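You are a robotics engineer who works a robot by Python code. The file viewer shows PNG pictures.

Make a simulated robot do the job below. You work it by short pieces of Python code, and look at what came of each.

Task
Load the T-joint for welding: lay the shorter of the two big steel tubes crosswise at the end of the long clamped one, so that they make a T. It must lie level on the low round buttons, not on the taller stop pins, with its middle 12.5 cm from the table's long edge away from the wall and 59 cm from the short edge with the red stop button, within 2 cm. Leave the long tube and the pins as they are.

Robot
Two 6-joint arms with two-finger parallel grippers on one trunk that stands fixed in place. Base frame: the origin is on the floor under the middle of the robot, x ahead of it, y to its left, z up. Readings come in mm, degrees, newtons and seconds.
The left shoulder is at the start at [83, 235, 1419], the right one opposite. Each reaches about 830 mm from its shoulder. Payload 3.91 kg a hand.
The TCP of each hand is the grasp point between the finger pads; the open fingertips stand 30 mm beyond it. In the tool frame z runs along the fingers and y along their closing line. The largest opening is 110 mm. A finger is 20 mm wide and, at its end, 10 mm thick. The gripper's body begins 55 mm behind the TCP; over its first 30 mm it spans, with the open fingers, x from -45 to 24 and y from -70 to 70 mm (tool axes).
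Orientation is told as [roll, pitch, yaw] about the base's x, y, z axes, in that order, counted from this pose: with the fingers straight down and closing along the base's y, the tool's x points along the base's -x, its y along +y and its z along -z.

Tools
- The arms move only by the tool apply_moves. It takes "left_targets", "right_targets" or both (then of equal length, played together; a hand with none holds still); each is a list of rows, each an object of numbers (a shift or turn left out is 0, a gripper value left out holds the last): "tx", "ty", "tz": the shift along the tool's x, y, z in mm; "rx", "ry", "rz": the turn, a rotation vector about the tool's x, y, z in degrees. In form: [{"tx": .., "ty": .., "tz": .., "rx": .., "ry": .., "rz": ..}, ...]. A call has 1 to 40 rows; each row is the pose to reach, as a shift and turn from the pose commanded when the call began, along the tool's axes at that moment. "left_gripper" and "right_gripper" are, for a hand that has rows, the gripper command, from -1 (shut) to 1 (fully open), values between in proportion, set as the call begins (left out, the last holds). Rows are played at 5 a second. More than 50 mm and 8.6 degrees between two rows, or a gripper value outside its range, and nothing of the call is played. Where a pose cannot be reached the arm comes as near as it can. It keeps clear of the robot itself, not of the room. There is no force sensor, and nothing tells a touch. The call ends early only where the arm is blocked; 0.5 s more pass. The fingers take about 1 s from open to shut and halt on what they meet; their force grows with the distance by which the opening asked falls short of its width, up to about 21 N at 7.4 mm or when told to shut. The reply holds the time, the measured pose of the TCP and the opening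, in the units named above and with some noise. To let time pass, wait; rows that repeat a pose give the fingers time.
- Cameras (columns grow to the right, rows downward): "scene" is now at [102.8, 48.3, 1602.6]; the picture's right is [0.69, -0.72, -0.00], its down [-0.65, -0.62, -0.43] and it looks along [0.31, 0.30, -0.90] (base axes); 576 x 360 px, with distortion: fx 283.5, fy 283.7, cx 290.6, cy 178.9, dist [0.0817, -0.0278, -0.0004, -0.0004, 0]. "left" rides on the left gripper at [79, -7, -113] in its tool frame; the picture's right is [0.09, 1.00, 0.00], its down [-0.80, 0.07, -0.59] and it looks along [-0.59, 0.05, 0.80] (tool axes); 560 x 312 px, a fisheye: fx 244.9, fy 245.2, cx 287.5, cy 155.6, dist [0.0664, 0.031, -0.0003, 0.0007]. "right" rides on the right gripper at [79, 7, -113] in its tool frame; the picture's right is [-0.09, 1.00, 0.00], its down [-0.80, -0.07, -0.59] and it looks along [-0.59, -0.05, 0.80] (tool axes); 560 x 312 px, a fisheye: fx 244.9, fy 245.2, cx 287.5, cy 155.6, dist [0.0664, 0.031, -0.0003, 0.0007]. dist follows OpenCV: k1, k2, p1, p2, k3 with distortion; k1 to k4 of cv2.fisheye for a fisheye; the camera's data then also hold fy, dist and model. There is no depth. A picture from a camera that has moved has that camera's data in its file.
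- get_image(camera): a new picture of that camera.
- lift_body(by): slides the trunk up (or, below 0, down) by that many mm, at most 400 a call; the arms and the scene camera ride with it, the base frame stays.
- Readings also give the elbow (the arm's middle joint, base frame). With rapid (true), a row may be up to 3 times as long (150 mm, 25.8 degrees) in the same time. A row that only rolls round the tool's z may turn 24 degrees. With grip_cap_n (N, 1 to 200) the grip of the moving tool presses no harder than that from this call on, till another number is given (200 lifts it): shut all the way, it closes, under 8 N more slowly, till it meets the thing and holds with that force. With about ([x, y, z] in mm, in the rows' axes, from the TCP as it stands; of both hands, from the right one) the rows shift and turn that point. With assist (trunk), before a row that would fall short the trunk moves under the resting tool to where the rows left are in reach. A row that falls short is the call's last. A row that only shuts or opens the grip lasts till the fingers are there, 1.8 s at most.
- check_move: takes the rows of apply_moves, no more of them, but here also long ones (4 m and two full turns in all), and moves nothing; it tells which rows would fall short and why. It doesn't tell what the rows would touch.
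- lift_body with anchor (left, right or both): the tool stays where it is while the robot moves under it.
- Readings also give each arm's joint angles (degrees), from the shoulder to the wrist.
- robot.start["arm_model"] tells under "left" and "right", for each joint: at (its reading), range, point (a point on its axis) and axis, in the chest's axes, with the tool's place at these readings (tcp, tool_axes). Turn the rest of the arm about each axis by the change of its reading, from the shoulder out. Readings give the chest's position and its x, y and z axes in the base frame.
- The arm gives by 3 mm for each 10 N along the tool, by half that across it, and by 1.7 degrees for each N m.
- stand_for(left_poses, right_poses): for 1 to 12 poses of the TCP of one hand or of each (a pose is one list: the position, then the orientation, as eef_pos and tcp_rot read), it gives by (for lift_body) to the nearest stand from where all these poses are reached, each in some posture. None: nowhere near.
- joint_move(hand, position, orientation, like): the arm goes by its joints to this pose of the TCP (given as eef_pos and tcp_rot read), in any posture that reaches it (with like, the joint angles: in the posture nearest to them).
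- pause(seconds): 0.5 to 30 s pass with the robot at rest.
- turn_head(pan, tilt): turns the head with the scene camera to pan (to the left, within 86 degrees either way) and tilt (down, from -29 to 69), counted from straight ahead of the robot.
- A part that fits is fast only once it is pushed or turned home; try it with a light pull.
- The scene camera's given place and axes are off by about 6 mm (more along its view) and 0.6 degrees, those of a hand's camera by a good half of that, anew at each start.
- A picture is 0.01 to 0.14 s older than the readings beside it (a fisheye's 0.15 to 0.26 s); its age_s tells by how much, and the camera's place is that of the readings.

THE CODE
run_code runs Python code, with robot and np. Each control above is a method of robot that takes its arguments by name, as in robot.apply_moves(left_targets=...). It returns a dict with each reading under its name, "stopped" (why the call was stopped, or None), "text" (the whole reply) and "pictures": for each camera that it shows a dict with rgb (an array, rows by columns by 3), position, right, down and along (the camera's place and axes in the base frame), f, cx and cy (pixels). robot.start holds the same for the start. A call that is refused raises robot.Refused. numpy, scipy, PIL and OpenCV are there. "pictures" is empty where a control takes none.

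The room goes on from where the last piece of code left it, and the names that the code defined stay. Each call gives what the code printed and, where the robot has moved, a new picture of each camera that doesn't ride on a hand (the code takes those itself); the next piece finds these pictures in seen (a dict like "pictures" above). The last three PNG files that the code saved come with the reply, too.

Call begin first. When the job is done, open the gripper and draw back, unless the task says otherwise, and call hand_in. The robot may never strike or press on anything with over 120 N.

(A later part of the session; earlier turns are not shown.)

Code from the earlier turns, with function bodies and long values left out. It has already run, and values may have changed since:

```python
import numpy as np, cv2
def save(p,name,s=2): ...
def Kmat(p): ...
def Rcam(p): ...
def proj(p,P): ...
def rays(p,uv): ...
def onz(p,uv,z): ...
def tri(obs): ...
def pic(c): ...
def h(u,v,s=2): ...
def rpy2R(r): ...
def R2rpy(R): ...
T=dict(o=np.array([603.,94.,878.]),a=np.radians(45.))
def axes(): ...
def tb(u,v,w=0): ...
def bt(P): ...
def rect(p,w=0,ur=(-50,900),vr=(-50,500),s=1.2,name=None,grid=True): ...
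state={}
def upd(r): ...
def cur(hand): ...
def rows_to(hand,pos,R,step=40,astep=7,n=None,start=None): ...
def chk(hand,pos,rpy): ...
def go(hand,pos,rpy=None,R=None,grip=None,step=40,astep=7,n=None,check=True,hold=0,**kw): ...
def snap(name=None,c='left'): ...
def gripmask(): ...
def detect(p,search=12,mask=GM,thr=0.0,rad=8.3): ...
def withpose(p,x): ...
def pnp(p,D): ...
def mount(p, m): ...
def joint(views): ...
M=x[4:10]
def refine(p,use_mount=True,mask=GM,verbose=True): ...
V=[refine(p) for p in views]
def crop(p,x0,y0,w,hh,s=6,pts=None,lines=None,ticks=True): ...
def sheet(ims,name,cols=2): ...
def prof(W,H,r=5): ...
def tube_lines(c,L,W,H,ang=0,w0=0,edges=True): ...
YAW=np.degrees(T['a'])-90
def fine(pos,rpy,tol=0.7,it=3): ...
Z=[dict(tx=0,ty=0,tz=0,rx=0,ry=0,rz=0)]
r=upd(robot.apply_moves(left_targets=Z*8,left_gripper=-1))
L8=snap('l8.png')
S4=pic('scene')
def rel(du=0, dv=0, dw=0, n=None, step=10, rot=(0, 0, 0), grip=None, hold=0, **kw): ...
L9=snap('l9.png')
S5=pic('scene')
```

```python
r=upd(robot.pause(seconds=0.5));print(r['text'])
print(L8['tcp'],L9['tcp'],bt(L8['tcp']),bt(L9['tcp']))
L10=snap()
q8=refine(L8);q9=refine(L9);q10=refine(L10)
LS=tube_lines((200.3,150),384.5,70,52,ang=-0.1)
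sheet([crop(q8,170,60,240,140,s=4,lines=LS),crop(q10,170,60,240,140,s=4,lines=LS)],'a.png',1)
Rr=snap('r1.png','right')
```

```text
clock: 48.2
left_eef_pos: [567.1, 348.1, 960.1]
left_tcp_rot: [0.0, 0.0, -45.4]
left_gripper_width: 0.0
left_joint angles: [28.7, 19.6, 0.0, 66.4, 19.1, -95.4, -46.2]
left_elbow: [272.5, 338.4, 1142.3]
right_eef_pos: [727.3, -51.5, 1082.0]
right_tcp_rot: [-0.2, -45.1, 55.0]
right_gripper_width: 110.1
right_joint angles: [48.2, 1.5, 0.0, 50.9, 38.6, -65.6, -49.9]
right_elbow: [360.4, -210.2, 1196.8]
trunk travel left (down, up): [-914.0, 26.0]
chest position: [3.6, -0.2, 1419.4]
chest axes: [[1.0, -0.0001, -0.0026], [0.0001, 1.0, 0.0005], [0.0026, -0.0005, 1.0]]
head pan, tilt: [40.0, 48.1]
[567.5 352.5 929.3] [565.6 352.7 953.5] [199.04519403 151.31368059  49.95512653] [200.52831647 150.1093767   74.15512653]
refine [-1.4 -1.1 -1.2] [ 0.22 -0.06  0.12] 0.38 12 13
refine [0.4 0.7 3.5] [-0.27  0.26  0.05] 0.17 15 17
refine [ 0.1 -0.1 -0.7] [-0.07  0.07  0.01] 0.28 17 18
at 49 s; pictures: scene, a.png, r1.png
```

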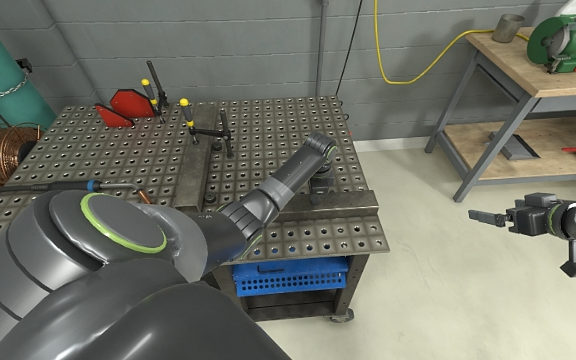

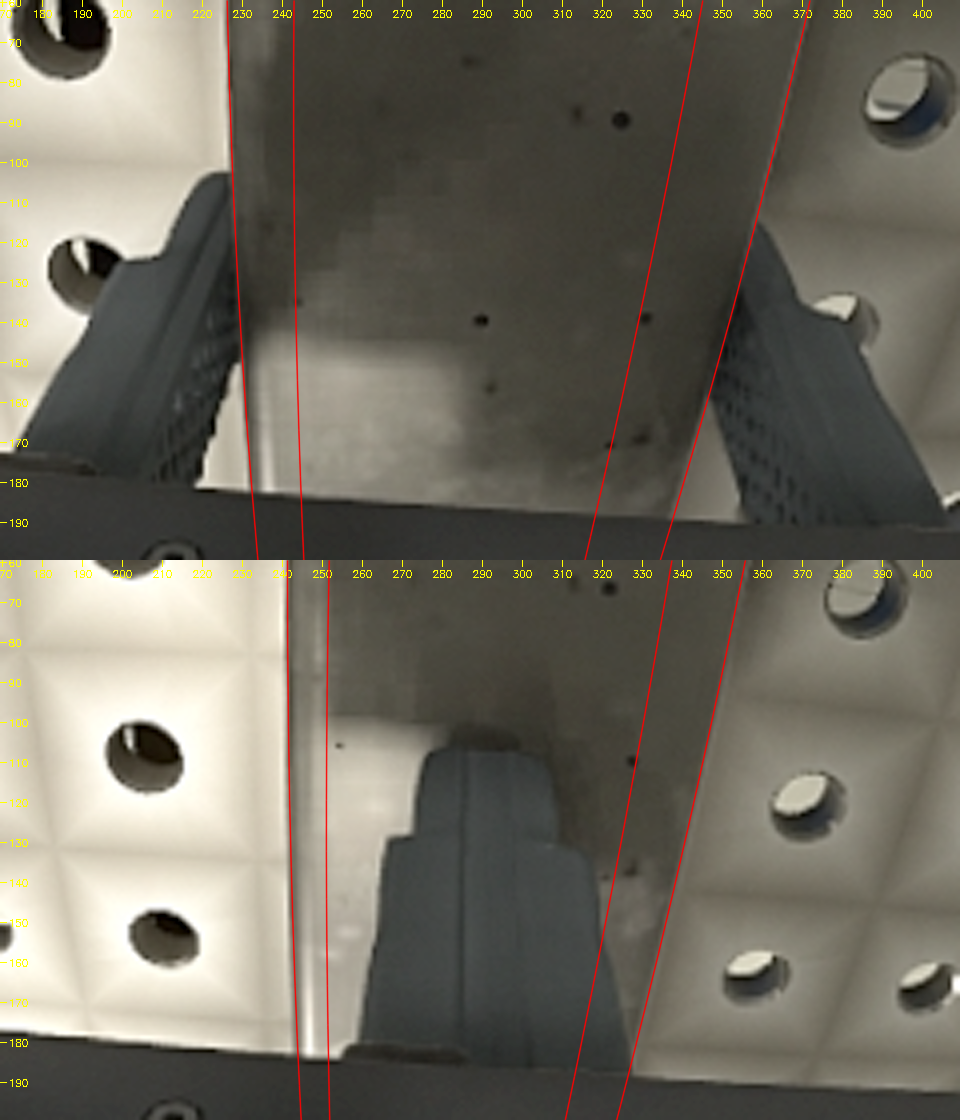

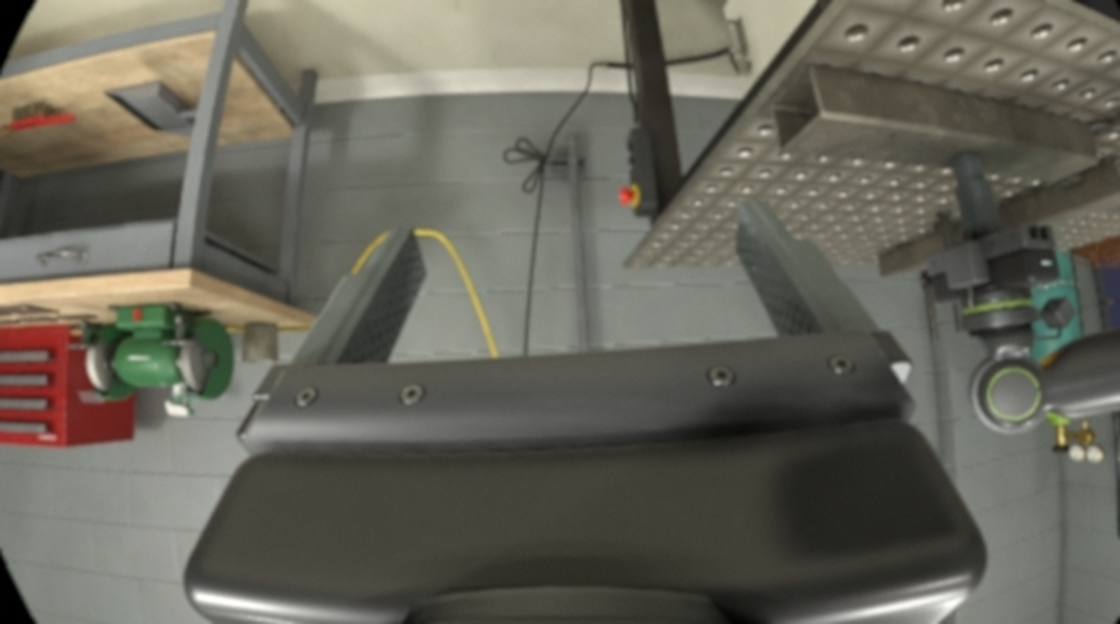

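```python
for i in range(2):
    r=upd(robot.pause(seconds=0.5));print(np.round(bt(cur('left')[0]),1),r['chest position'],r['chest axes'])
for i in range(4):
    r=rel(dw=5,n=1,hold=2); print(r['chest position'])
r=upd(robot.pause(seconds=1));print(np.round(bt(cur('left')[0]),1),r['chest position'])
```

```text
[196.1 148.   80.8] [3.7, -0.1, 1419.4] [[1.0, 0.0, -0.0027], [0.0, 1.0, 0.0005], [0.0027, -0.0005, 1.0]]
[196.1 148.   80.8] [3.7, -0.1, 1419.4] [[1.0, 0.0, -0.0027], [0.0, 1.0, 0.0005], [0.0027, -0.0005, 1.0]]
stopped None tcp(tab) [197.5 149.5  80.7] rot [-0.1, -0.1, -45.4] w 0.0 J [28.6, 19.8, 0.0, 66.8, 19.4, -95.6, -46.1]
[6.1, 0.6, 1417.5]
stopped None tcp(tab) [199.1 151.2  82.3] rot [0.0, 0.0, -45.3] w 0.0 J [28.2, 20.1, 0.0, 67.7, 19.6, -96.2, -46.0]
[6.4, 1.4, 1418.7]
stopped None tcp(tab) [198.3 150.3  86.5] rot [-0.1, -0.1, -45.3] w 0.0 J [28.5, 20.1, 0.0, 68.1, 19.6, -96.8, -45.8]
[6.3, 1.2, 1418.7]
stopped None tcp(tab) [199.2 151.7  91.3] rot [-0.1, -0.1, -45.3] w 0.0 J [28.6, 20.3, 0.0, 68.8, 19.8, -97.6, -45.6]
[6.3, 1.3, 1418.7]
[199.2 151.7  91.3] [6.3, 1.3, 1418.7]
at 55 s; pictures: scene
```

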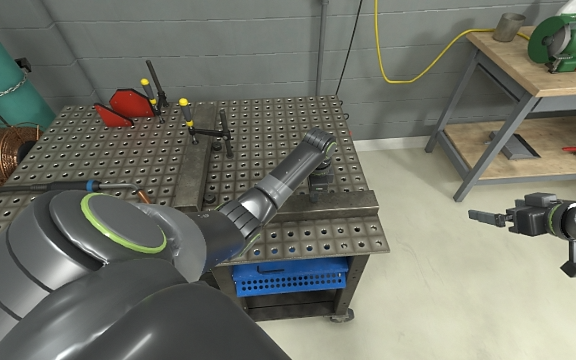

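```python
upd(robot.apply_moves(left_targets=Z*6,left_gripper=0.8))
go('left',tb(200.3,150,36),[0,0,YAW],step=12)
def rd(n=3):
    ps=[];rs=[];cs=[];ca=[]
    for k in range(n):
        r=upd(robot.pause(seconds=0.5));ps.append(r['left_eef_pos']);rs.append(r['left_tcp_rot']);cs.append(r['chest position']);ca.append(r['chest axes'][2])
    print('  rd',np.round(bt(np.mean(ps,0)),1),np.round(np.mean(rs,0),2),'w',r['left_gripper_width'],'chest',np.round(np.mean(cs,0),1),np.round(np.mean(ca,0)[:2]*1000,1))
    return bt(np.mean(ps,0))
rd(2)
r=upd(robot.apply_moves(left_targets=Z*10,left_gripper=-1,grip_cap_n=200)); rd(2)
La=snap()
seq=[]
for i in range(6):
    rel(dw=2.5,n=2); rd(1); seq.append(snap())
sheet([crop(La,200,40,180,150,s=3)]+[crop(p,200,40,180,150,s=3) for p in (seq[1],seq[3],seq[5])],'a.png')
```

```text
stopped None tcp(tab) [198.8 148.7  34.8] rot [-0.2, -0.1, -44.9] w 99.3 J [28.5, 18.1, 0.0, 58.4, 17.7, -87.4, -47.5] elb [269.6, 330.9, 1139.4]
  rd [199.9 148.7  33.3] [ -0.1  -0.1 -44.9] w 99.3 chest [6.3000e+00 1.2000e+00 1.4187e+03] [4.9 1. ]
  rd [199.2 149.2  35.1] [ -0.1  -0.1 -44.9] w 70.1 chest [   7.5    1.5 1418.3] [5.7 1.5]
stopped None tcp(tab) [199.1 149.1  35.1] rot [-0.1, -0.1, -44.9] w 70.1 J [28.1, 18.2, 0.0, 59.3, 17.6, -87.7, -47.5]
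  rd [199.1 149.1  35.1] [ -0.1  -0.1 -44.9] w 70.1 chest [   9.5    2.5 1418.7] [6.7 1.9]
stopped None tcp(tab) [199.3 149.   35.2] rot [-0.1, 0.1, -45.1] w 70.1 J [28.0, 18.1, 0.0, 59.6, 17.5, -87.9, -47.5]
  rd [199.4 148.8  35.3] [ -0.1   0.2 -45.1] w 70.1 chest [  10.3    2.6 1418.2] [7.2 2. ]
stopped None tcp(tab) [199.5 148.8  35.4] rot [-0.1, 0.2, -45.1] w 70.1 J [27.9, 18.1, 0.0, 59.7, 17.5, -88.0, -47.5]
  rd [200.9 148.8  34.5] [  0.    0.2 -45. ] w 70.0 chest [  10.5    2.8 1418.2] [7.3 2.1]
stopped None tcp(tab) [201.  149.8  38.4] rot [-0.1, 0.2, -45.0] w 70.0 J [27.7, 18.2, 0.0, 60.7, 17.6, -88.7, -47.2]
  rd [200. 149.  38.] [ -0.1   0.2 -45. ] w 70.1 chest [  10.9    2.9 1417.8] [6.6 2.1]
stopped None tcp(tab) [200.1 148.7  42.1] rot [0.0, 0.1, -44.9] w 70.0 J [27.7, 18.4, 0.0, 61.4, 17.8, -89.3, -47.0]
  rd [200.1 148.7  42.1] [  0.    0.1 -44.9] w 70.1 chest [  11.3    2.9 1417.8] [6.8 2.1]
stopped None tcp(tab) [199.3 149.8  42.5] rot [-0.1, 0.1, -44.9] w 69.8 J [27.8, 18.4, 0.0, 61.6, 17.8, -89.7, -46.9]
  rd [199.3 149.6  42.6] [  0.    0.1 -44.9] w 70.2 chest [  10.8    3.2 1417.8] [6.6 2.3]
at 74 s; pictures: scene, a.png
```

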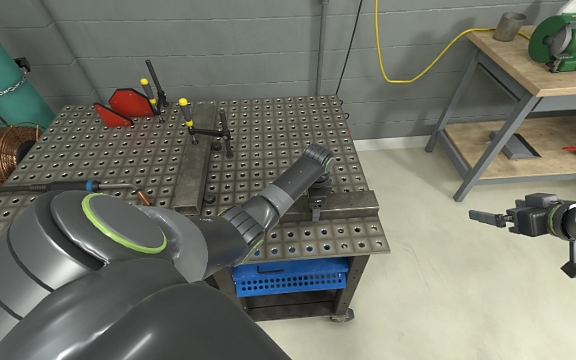

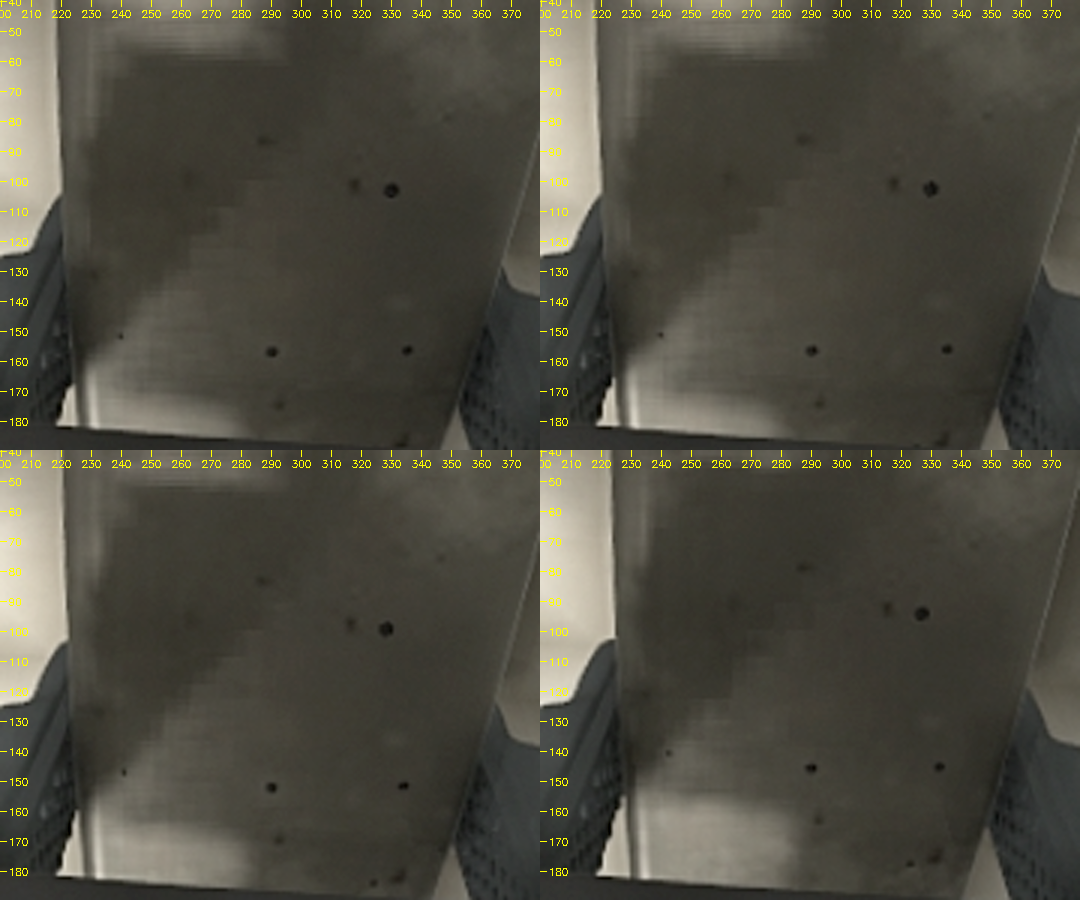

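```python
np.set_printoptions(suppress=True,linewidth=150)
X,e=tri([(V[1],h(806,238)),(V[3],h(928,362))]);print('nozzle tip',np.round(bt(X),1),e)
for u in (372,532,642,760): print(u,chk('left',tb(u,128,50),[0,0,YAW]))
rel(dw=-4,n=2); rd(1)
rel(dv=-22,step=2.5); rd(1)
L11=snap('l11.png')
```

```text
nozzle tip [711.4 214.4   8.5] [array([-0.,  0.]), array([ 0., -0.])]
372 every row is in reach
532 every row is in reach
642 every row is in reach
760 every row is in reach
stopped None tcp(tab) [199.  149.8  42.9] rot [0.0, 0.1, -44.9] w 70.2 J [28.1, 18.4, 0.0, 61.0, 17.8, -89.4, -47.0]
  rd [199.  149.8  42.9] [  0.    0.1 -44.9] w 70.2 chest [   7.3    1.8 1418.9] [5.5 1.6]
stopped None tcp(tab) [198.7 130.1  45. ] rot [-0.1, -0.1, -45.0] w 70.1 J [25.2, 17.0, 0.0, 66.8, 16.6, -91.8, -45.5]
  rd [198.7 130.   45. ] [ -0.1  -0.2 -45. ] w 70.2 chest [  10.3    3.1 1417.6] [6.6 2.1]
at 78 s; pictures: scene, l11.png
```

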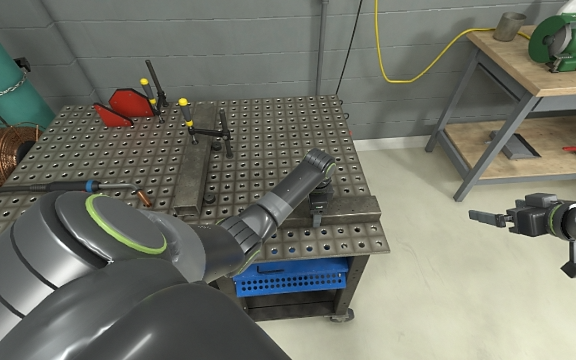

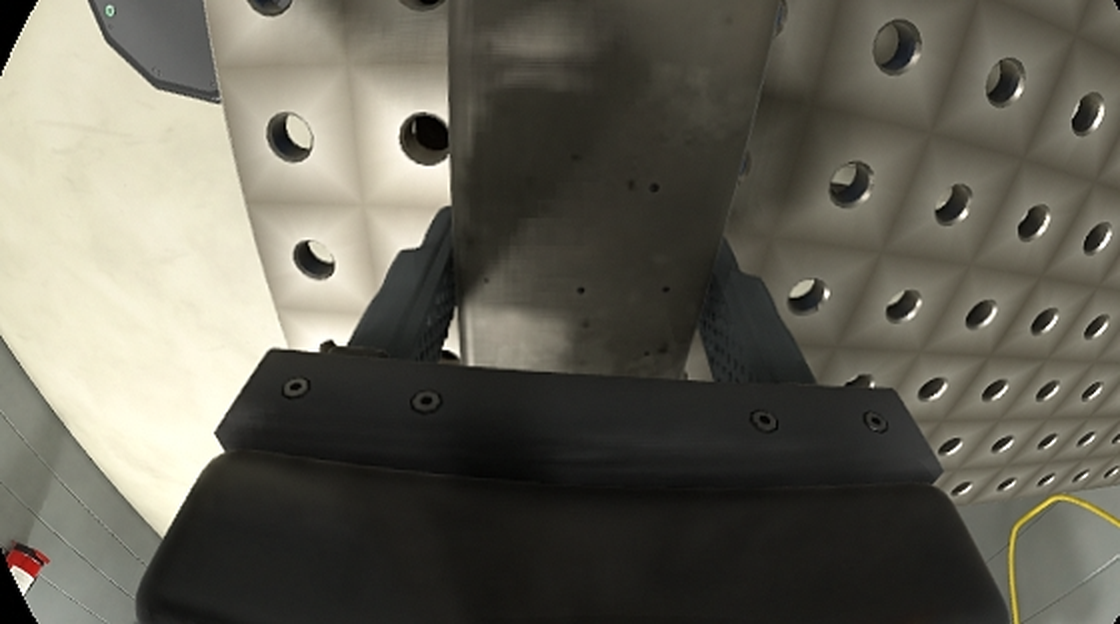

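```python
rel(dv=-2,n=2); rd(1)
rel(dw=-2,dv=1,n=2); rd(1)
upd(robot.apply_moves(left_targets=Z*5,left_gripper=0.8)); rd(1)
rel(dw=70,step=20)
L12=snap()
go('left',tb(420,128,135),[0,0,YAW],step=30)
L13=snap('l13.png')
q12=refine(L12);q13=refine(L13)
LS=tube_lines((200,128.5),384.5,70,51,ang=0)
sheet([crop(q12,210,0,150,190,s=4,lines=LS),crop(q13,210,0,150,190,s=4,lines=LS)],'a.png')
```

```text
stopped None tcp(tab) [198.9 126.7  45.4] rot [-0.1, -0.2, -45.0] w 70.1 J [25.0, 16.9, 0.0, 67.2, 16.6, -92.0, -45.4]
  rd [198.7 127.5  45.2] [ -0.1  -0.2 -45. ] w 70.2 chest [   8.6    1.6 1418.5] [6.  1.6]
stopped None tcp(tab) [198.7 127.   45.2] rot [-0.1, -0.2, -45.0] w 70.2 J [25.0, 16.8, 0.0, 67.0, 16.6, -91.8, -45.5]
  rd [198.7 127.   45. ] [ -0.1  -0.2 -45. ] w 69.5 chest [   7.4    1.  1418.7] [4.8 0.9]
  rd [199.7 125.6  44.3] [ -0.2  -0.2 -45. ] w 98.7 chest [   7.5    1.  1418.7] [4.8 0.9]
stopped None tcp(tab) [201.1 124.7 114.5] rot [-0.1, -0.2, -45.0] w 98.7 J [25.4, 19.5, 0.0, 79.6, 19.7, -104.4, -42.2]
stopped None tcp(tab) [419.4 129.8 135.5] rot [-0.1, 0.4, -45.0] w 98.7 J [0.5, 50.2, 0.0, 97.3, 50.1, -95.1, -39.4] elb [104.2, 503.9, 1196.3]
refine [-0.9 -0.6 -0.6] [ 0.04 -0.07  0.06] 0.3 25 31
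refine [-0.2 -0.4  0.3] [0.06 0.04 0.08] 0.25 34 36
at 88 s; pictures: scene, l13.png, a.png
```

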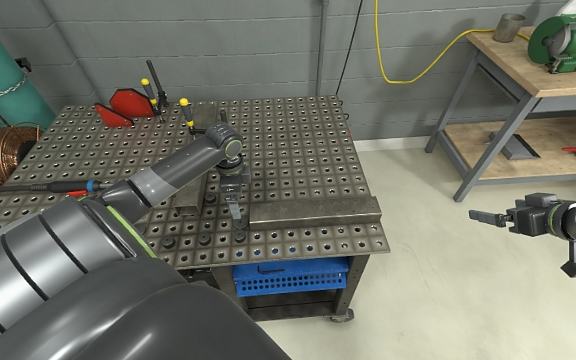

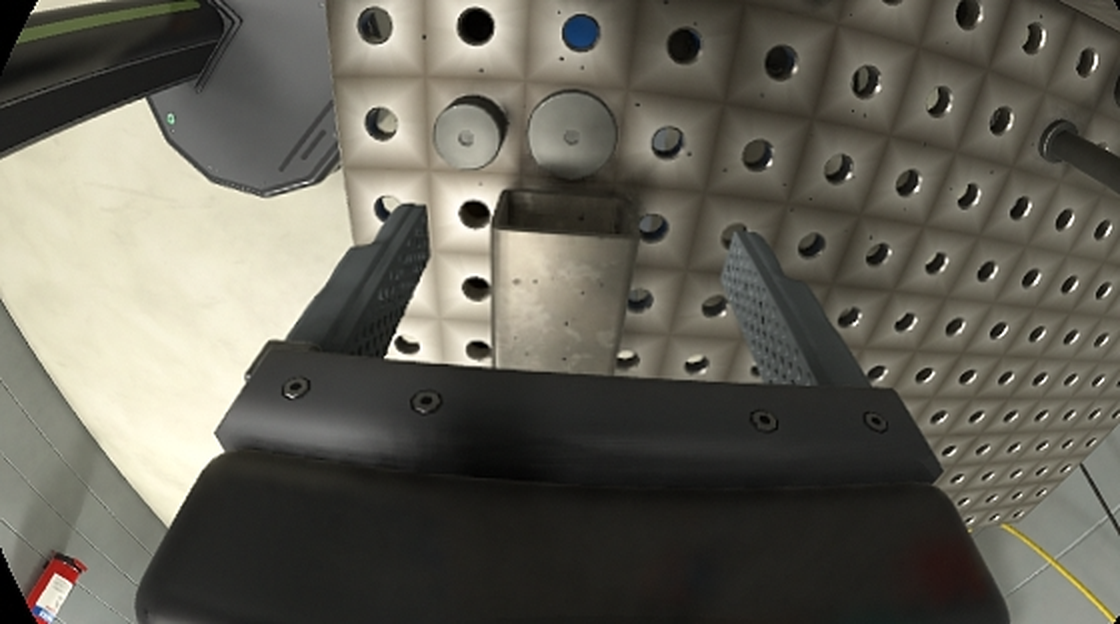

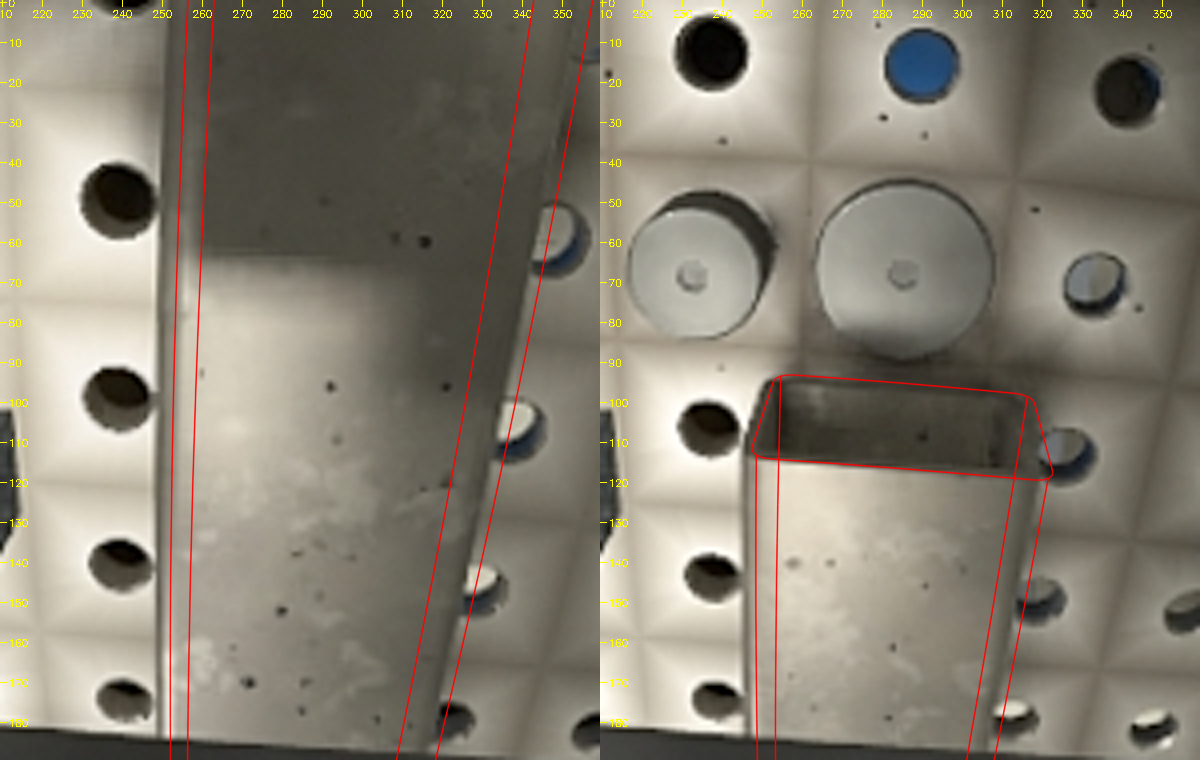

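```python
go('left',tb(373,127,100),[0,0,YAW],step=25)
go('left',tb(373,127,45),[0,0,YAW],step=12); rd(1)
upd(robot.apply_moves(left_targets=Z*9,left_gripper=-1)); rd(1)
Lb=snap()
rel(dw=9,rot=(0,0.7,0),n=4); rd(1)
Lc=snap()
rel(dw=9,rot=(0,1.3,0),n=4); rd(2)
Ld=snap('l.png')
sheet([crop(p,200,0,190,190,s=3) for p in (Lb,Lc,Ld)],'a.png',3)
```

```text
stopped None tcp(tab) [372.7 127.4  99.1] rot [-0.2, -0.1, -45.0] w 98.7 J [5.7, 39.5, 0.0, 91.7, 39.9, -96.6, -42.5] elb [133.0, 457.0, 1152.5]
stopped None tcp(tab) [372.8 125.5  46. ] rot [0.1, -0.1, -45.1] w 98.7 J [5.5, 34.8, 0.0, 83.4, 34.7, -89.5, -47.5] elb [133.4, 433.0, 1134.9]
  rd [372.7 125.8  45.8] [  0.1  -0.2 -45.1] w 98.7 chest [   5.4    2.6 1419.3] [4.2 1.5]
  rd [372.5 126.1  45.1] [  0.1  -0.2 -45.1] w 69.8 chest [   5.     1.1 1419.4] [3.5 0.9]
stopped None tcp(tab) [373.2 126.4  51.2] rot [0.0, 0.8, -45.2] w 69.8 J [5.7, 34.7, 0.0, 84.7, 33.8, -91.3, -46.8]
  rd [373.2 126.2  51.4] [ -0.1   0.9 -45.1] w 69.8 chest [   7.7    3.9 1419.8] [5.5 2.7]
stopped None tcp(tab) [370.5 124.4  65.3] rot [0.0, 2.1, -45.0] w 69.6 J [5.9, 35.2, 0.0, 87.2, 33.5, -94.5, -45.3]
  rd [370.5 124.3  65.3] [ -0.1   2.  -45. ] w 70.1 chest [   9.1    4.  1418.9] [6.  2.4]
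at 100 s; pictures: scene, l.png, a.png
```

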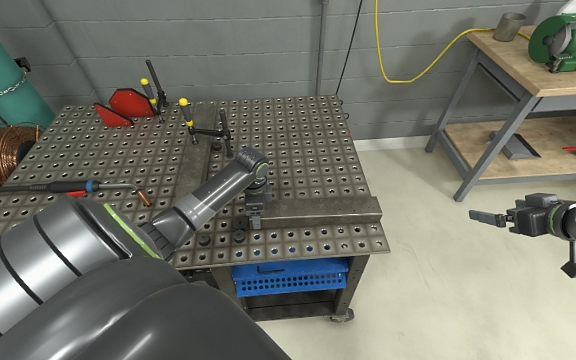

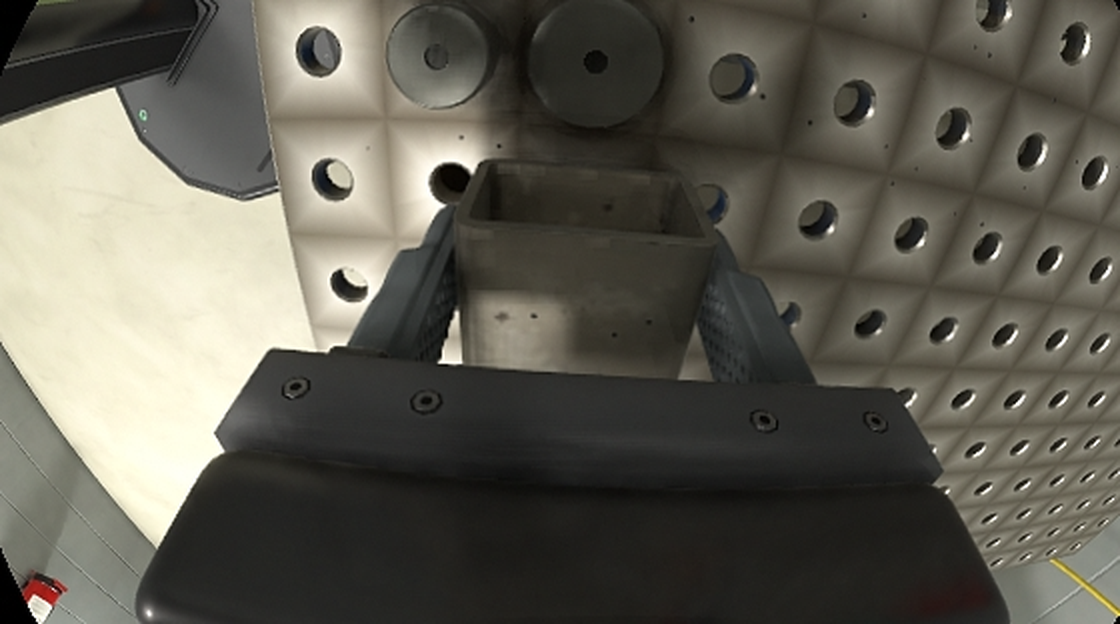

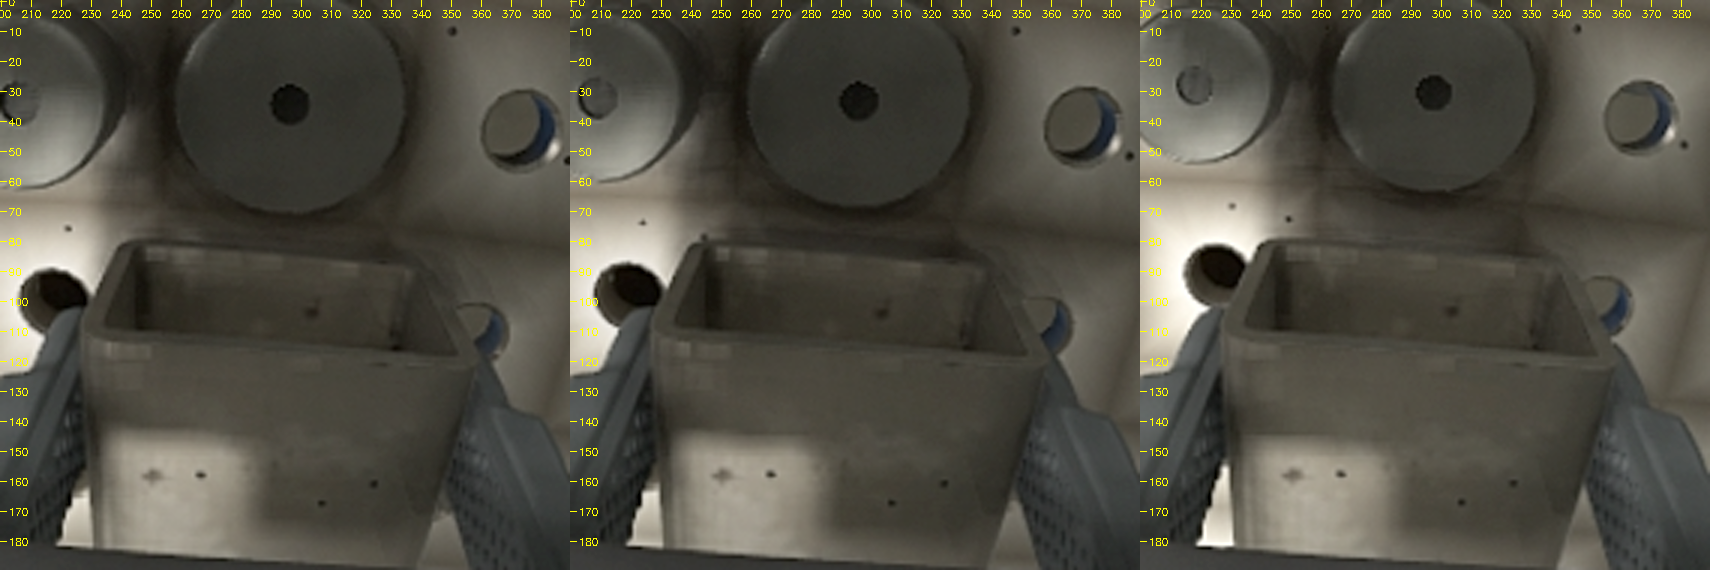

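```python
def vis(p=None,name=None):
    if p is None: p=snap(name)
    qm=mount(p,M); q=refine(p)
    dR=Rcam(q)@Rcam(qm).T
    tcp=q['position']+dR@(p['tcp']-qm['position'])
    print('  vision tcp',np.round(bt(tcp),1),np.round(R2rpy(dR@p['Rt']),2),' read',np.round(bt(p['tcp']),1))
    return q
rel(dv=4,dw=-4.5,n=3); rd(1); q=vis()
rel(du=45,step=3); rd(1); q=vis(name='l.png')
sheet([crop(q,200,0,190,190,s=5)],'a.png',1)
```

```text
stopped None tcp(tab) [372.9 130.9  58.8] rot [0.0, 1.6, -45.8] w 70.1 J [6.4, 35.2, 0.0, 85.2, 33.8, -93.0, -47.0]
  rd [372.9 130.8  59. ] [  0.    1.7 -45.7] w 70.1 chest [   7.4    3.7 1419.1] [5.3 2.7]
refine [ 0.5 -0.1  0.7] [0.25 0.17 0.19] 0.25 15 15
  vision tcp [373.1 131.4  59.3] [  0.05   2.   -45.51]  read [372.9 130.8  59. ]
stopped None tcp(tab) [416.6 130.8  59.9] rot [0.0, 1.6, -45.2] w 69.7 J [1.3, 40.7, 0.0, 86.6, 39.4, -89.5, -47.0]
  rd [416.8 130.3  60. ] [  0.    1.6 -45.1] w 69.7 chest [   7.8    3.8 1418.9] [5.7 2.6]
refine [ 1.1 -0.5 -0.2] [-0.05  0.16  0.09] 0.27 16 18
  vision tcp [415.8 130.6  59.7] [ -0.15   1.68 -45.01]  read [416.8 130.3  60. ]
at 106 s; pictures: scene, l.png, a.png
```

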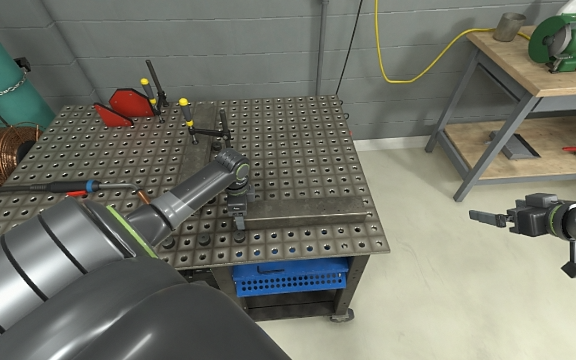

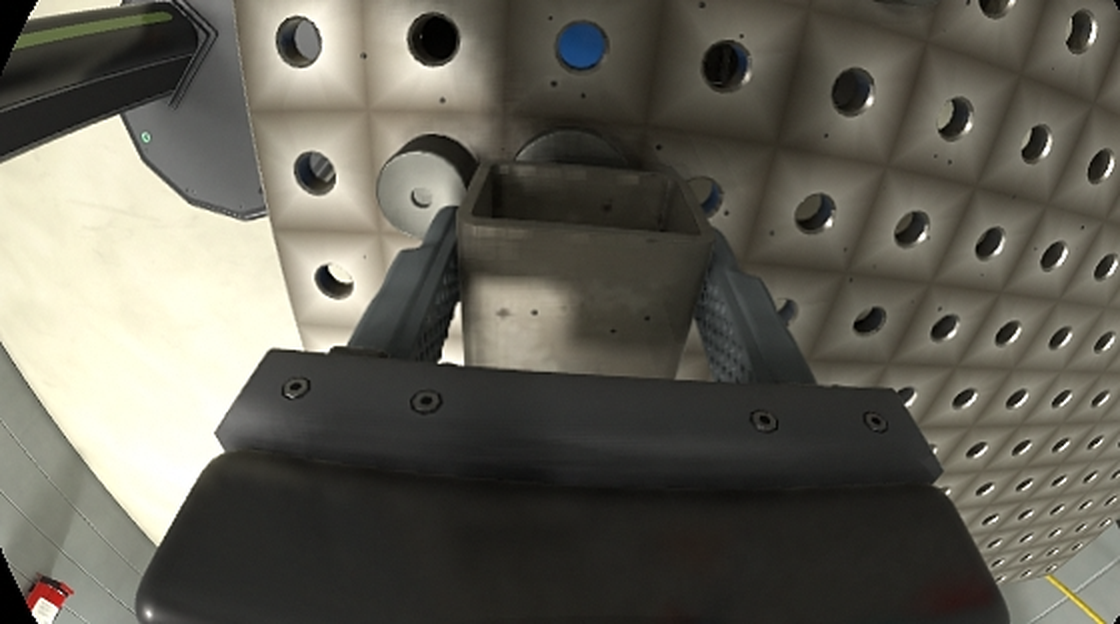

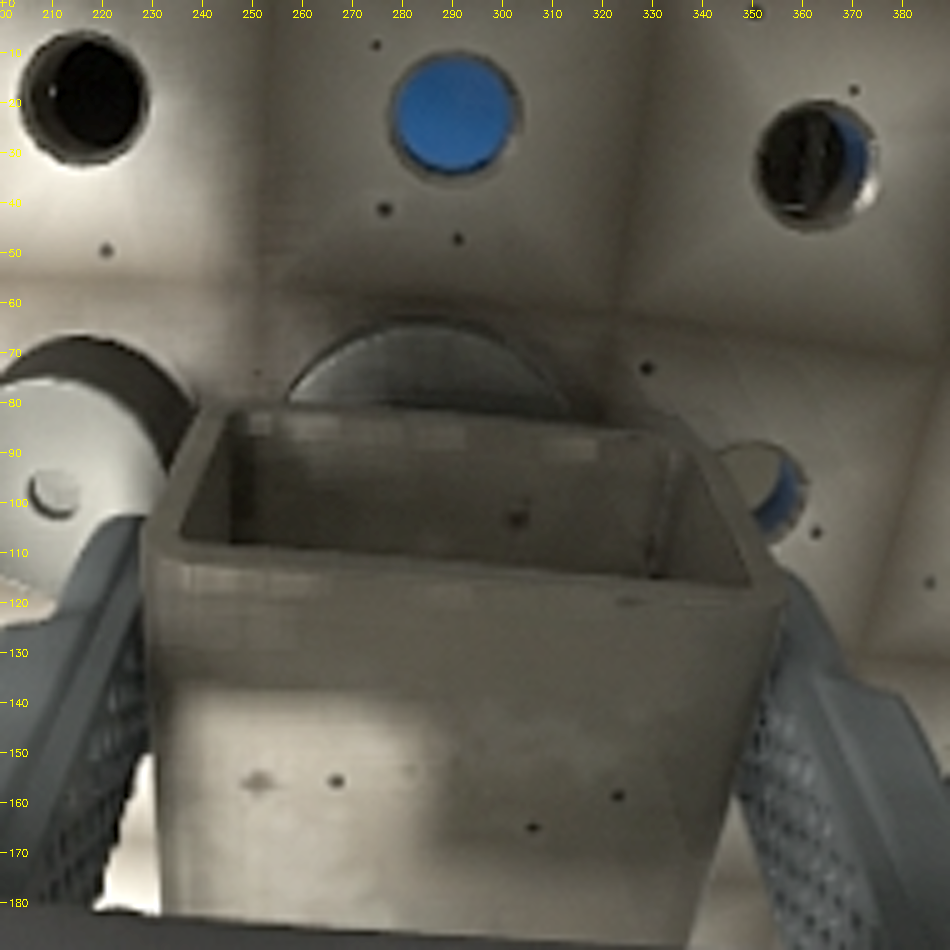

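```python
rel(du=40,dv=-2,step=3); rd(1); q=vis()
rel(du=45,step=3); rd(1); q=vis(name='l.png')
def circ(u,v,w,r): 
    a=np.linspace(0,2*np.pi,40); return tb(u+r*np.cos(a),v+r*np.sin(a),w)
FIX=[circ(u,75,21,16.3) for u in(425,525,625,725)]+[circ(u,125,7,22) for u in(425,725)]+tube_lines((582.5,165.5+300),600,70,51,ang=90,w0=7)
sheet([crop(q,190,0,230,190,s=5,lines=FIX)],'a.png',1)
```

```text
stopped None tcp(tab) [455.6 127.7  61.1] rot [-0.1, 1.6, -44.8] w 69.7 J [-3.4, 45.3, 0.0, 87.8, 44.1, -85.9, -47.2]
  rd [455.6 127.7  61.1] [  0.    1.6 -45.1] w 69.7 chest [   7.5    4.  1418.9] [5.5 2.8]
refine [ 0.  -0.2 -0.5] [0.08 0.04 0.15] 0.22 13 14
  vision tcp [455.6 127.8  60.5] [  0.03   1.69 -44.95]  read [455.6 127.7  61.1]
stopped None tcp(tab) [500.9 128.7  60.5] rot [-0.1, 1.5, -45.4] w 69.7 J [-8.5, 50.6, 0.0, 86.9, 49.9, -80.4, -49.6]
  rd [500.9 128.7  60.5] [ -0.1   1.5 -45.4] w 69.7 chest [   7.2    4.  1419. ] [5.  2.9]
refine [-0.5 -1.7 -0.4] [0.04 0.15 0.04] 0.19 9 9
  vision tcp [500.3 127.   59.9] [ -0.18   1.63 -45.36]  read [500.9 128.7  60.5]
at 115 s; pictures: scene, l.png, a.png
```

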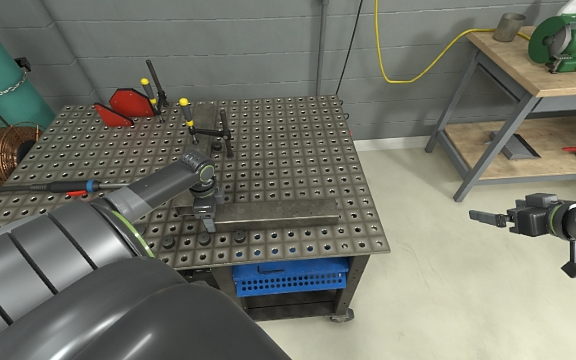

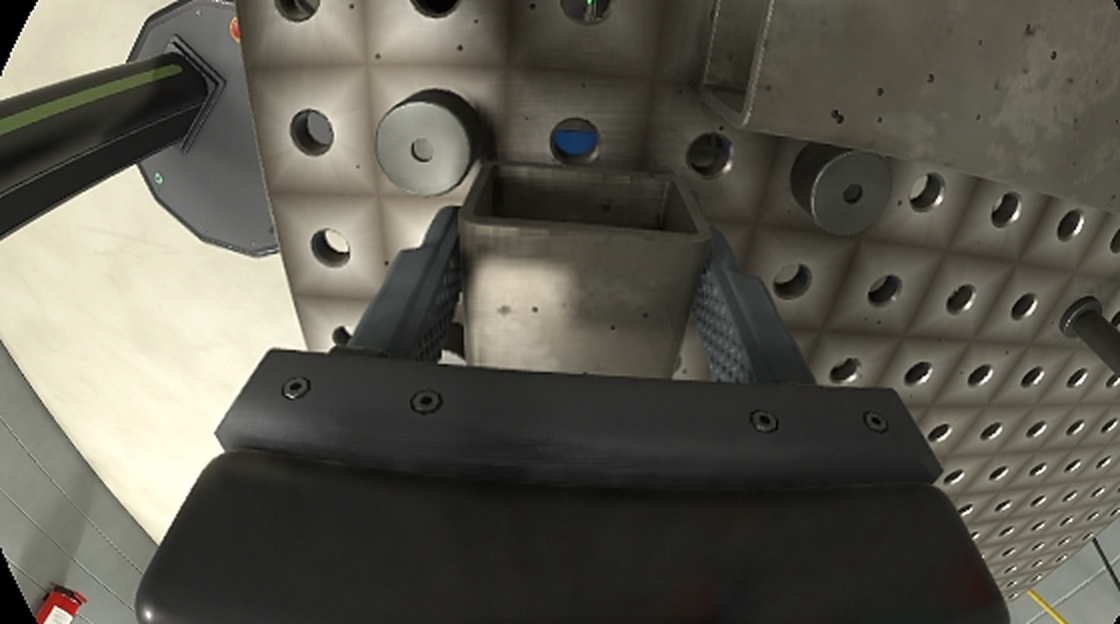

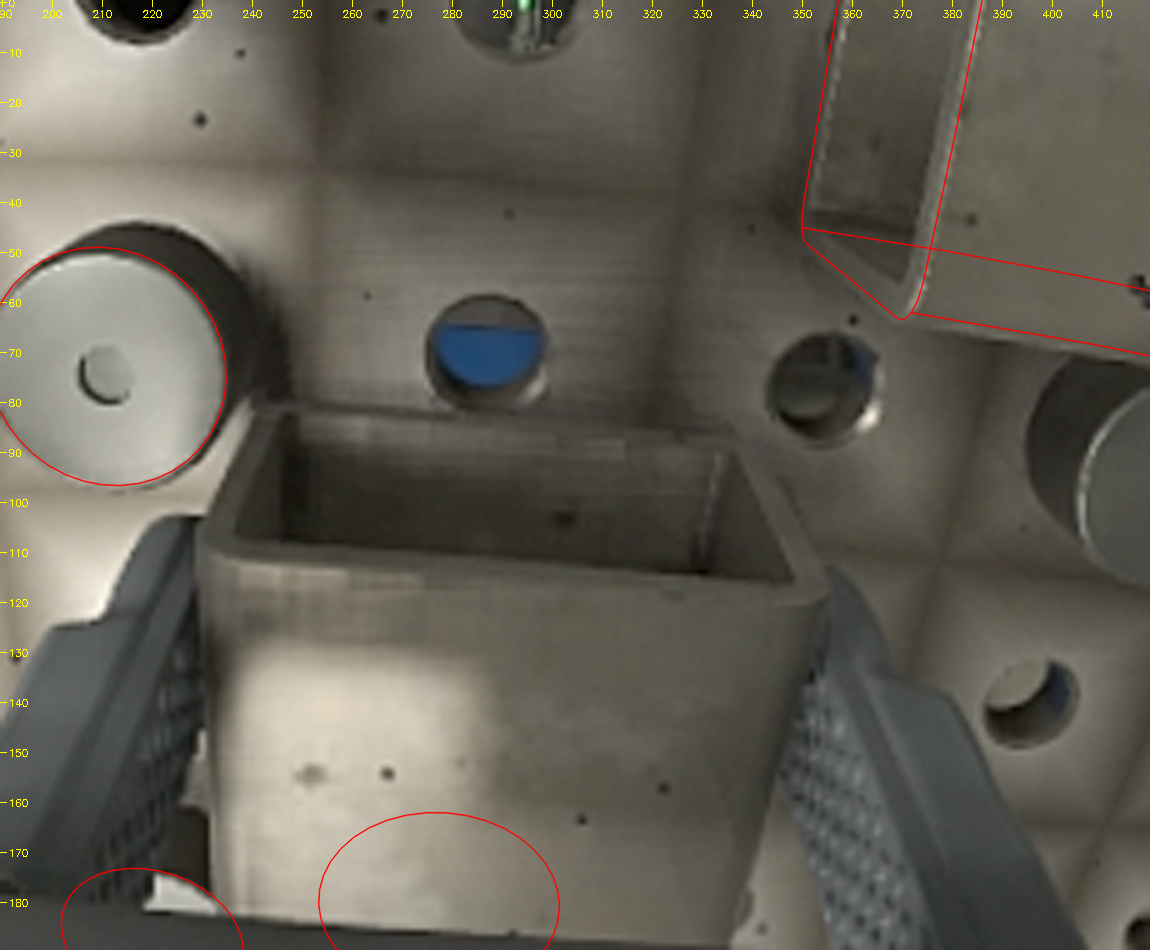

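```python
rel(du=28,step=2.5); rd(1); q=vis()
rel(dw=-6,n=4); rd(1); q1=vis(name='l.png')
sheet([crop(q,190,0,230,190,s=3,lines=FIX),crop(q1,190,0,230,190,s=3,lines=FIX)],'a.png',2)
```

```text
stopped None tcp(tab) [528.  127.6  62. ] rot [0.0, 1.5, -45.0] w 69.7 J [-11.9, 53.8, 0.0, 86.5, 53.5, -77.0, -50.7]
  rd [528.1 127.5  62. ] [  0.    1.5 -45. ] w 69.7 chest [   7.1    3.8 1419. ] [5.  2.7]
refine [ 2.7 -2.9  1.8] [0.97 0.7  0.06] 0.13 5 5
  vision tcp [526.5 127.8  62.4] [  0.19   2.68 -44.93]  read [528.1 127.5  62. ]
stopped None tcp(tab) [528.2 128.5  62.6] rot [0.1, 1.4, -45.1] w 69.7 J [-11.3, 53.6, 0.0, 85.5, 53.4, -77.0, -51.6]
  rd [528.3 128.7  62.6] [  0.1   1.6 -45.3] w 69.7 chest [   3.7    2.  1419.4] [3.2 0.7]
refine [ 2.1 -3.7  2.2] [ 1.19  0.69 -0.05] 0.22 5 5
  vision tcp [526.9 128.2  63.1] [  0.45   2.93 -45.34]  read [528.3 128.7  62.6]
at 120 s; pictures: scene, l.png, a.png
```

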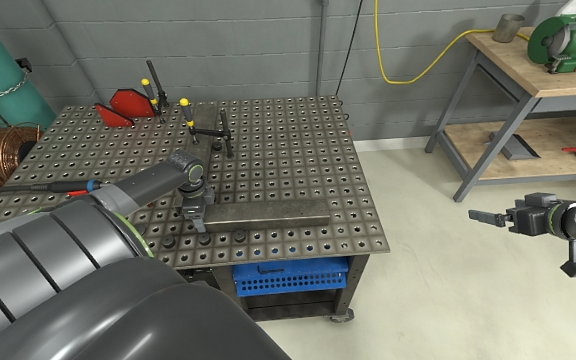

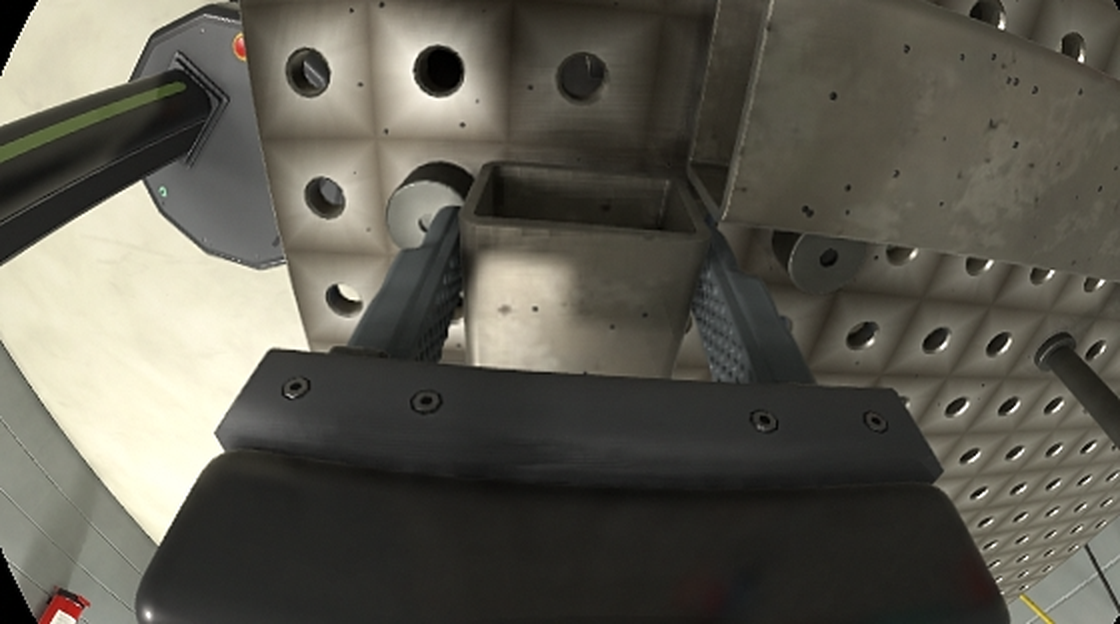

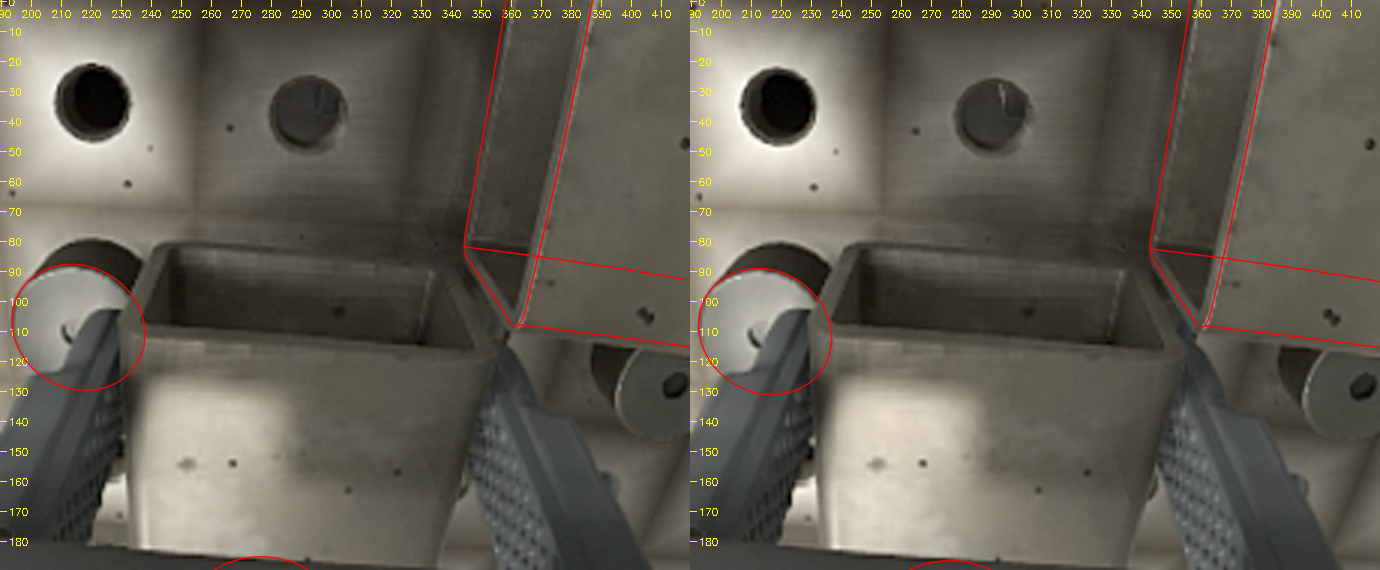

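```python
rel(dw=2,n=2)
upd(robot.apply_moves(left_targets=Z*5,left_gripper=0.65)); rd(1)
rel(dw=70,step=15)
go('left',tb(560,128,150),[0,0,YAW],step=25)
q=vis(name='l.png')
def tube3(uL,vL,vR,hL,hR,L=384.5,W=70,H=51):
    a=np.array([uL,vL,hL]);e=np.array([0,vL-vR,hL-hR])/L;e[0]=np.sqrt(1-e@e)
    n=np.array([-e[1],e[0],0]);n/=np.linalg.norm(n);k=np.cross(e,n);P=prof(W,H,6);out=[]
    for s in(0,-L):
        Q=a+s*e+P[:,:1]*n+P[:,1:]*k;out.append(tb(*Q.T))
    for y,z in[(W/2-1,H-2.5),(-W/2+1,H-2.5)]:
        Q=a+np.linspace(0,-L,40)[:,None]*e+y*n+z*k;out.append(tb(*Q.T))
    return out
sheet([crop(q,190,0,230,190,s=5,lines=FIX+tube3(549,128.5,127,12,0))],'a.png',1)
```

```text
stopped None tcp(tab) [528.3 129.   62.7] rot [0.0, 1.6, -45.4] w 69.7 J [-11.3, 53.6, 0.0, 85.5, 53.3, -77.2, -51.6]
  rd [530.6 127.5  56. ] [  0.    2.1 -45.4] w 91.0 chest [   5.     3.6 1419.4] [3.6 2. ]
stopped None tcp(tab) [530.4 126.6 127.9] rot [0.1, 2.1, -45.4] w 91.0 J [-15.5, 64.4, 0.0, 95.4, 62.1, -78.6, -44.0]
stopped None tcp(tab) [559.1 129.3 147.2] rot [0.2, -0.2, -45.0] w 91.0 J [-22.4, 73.3, 0.0, 95.1, 72.5, -69.3, -45.6] elb [21.5, 570.3, 1325.3]
refine [ 0.6 -0.9  0.3] [ 0.22  0.08 -0.03] 0.41 18 22
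  vision tcp [558.4 129.2 147.2] [  0.3    0.01 -45.03]  read [559.1 129.3 147.2]
at 126 s; pictures: scene, l.png, a.png
```

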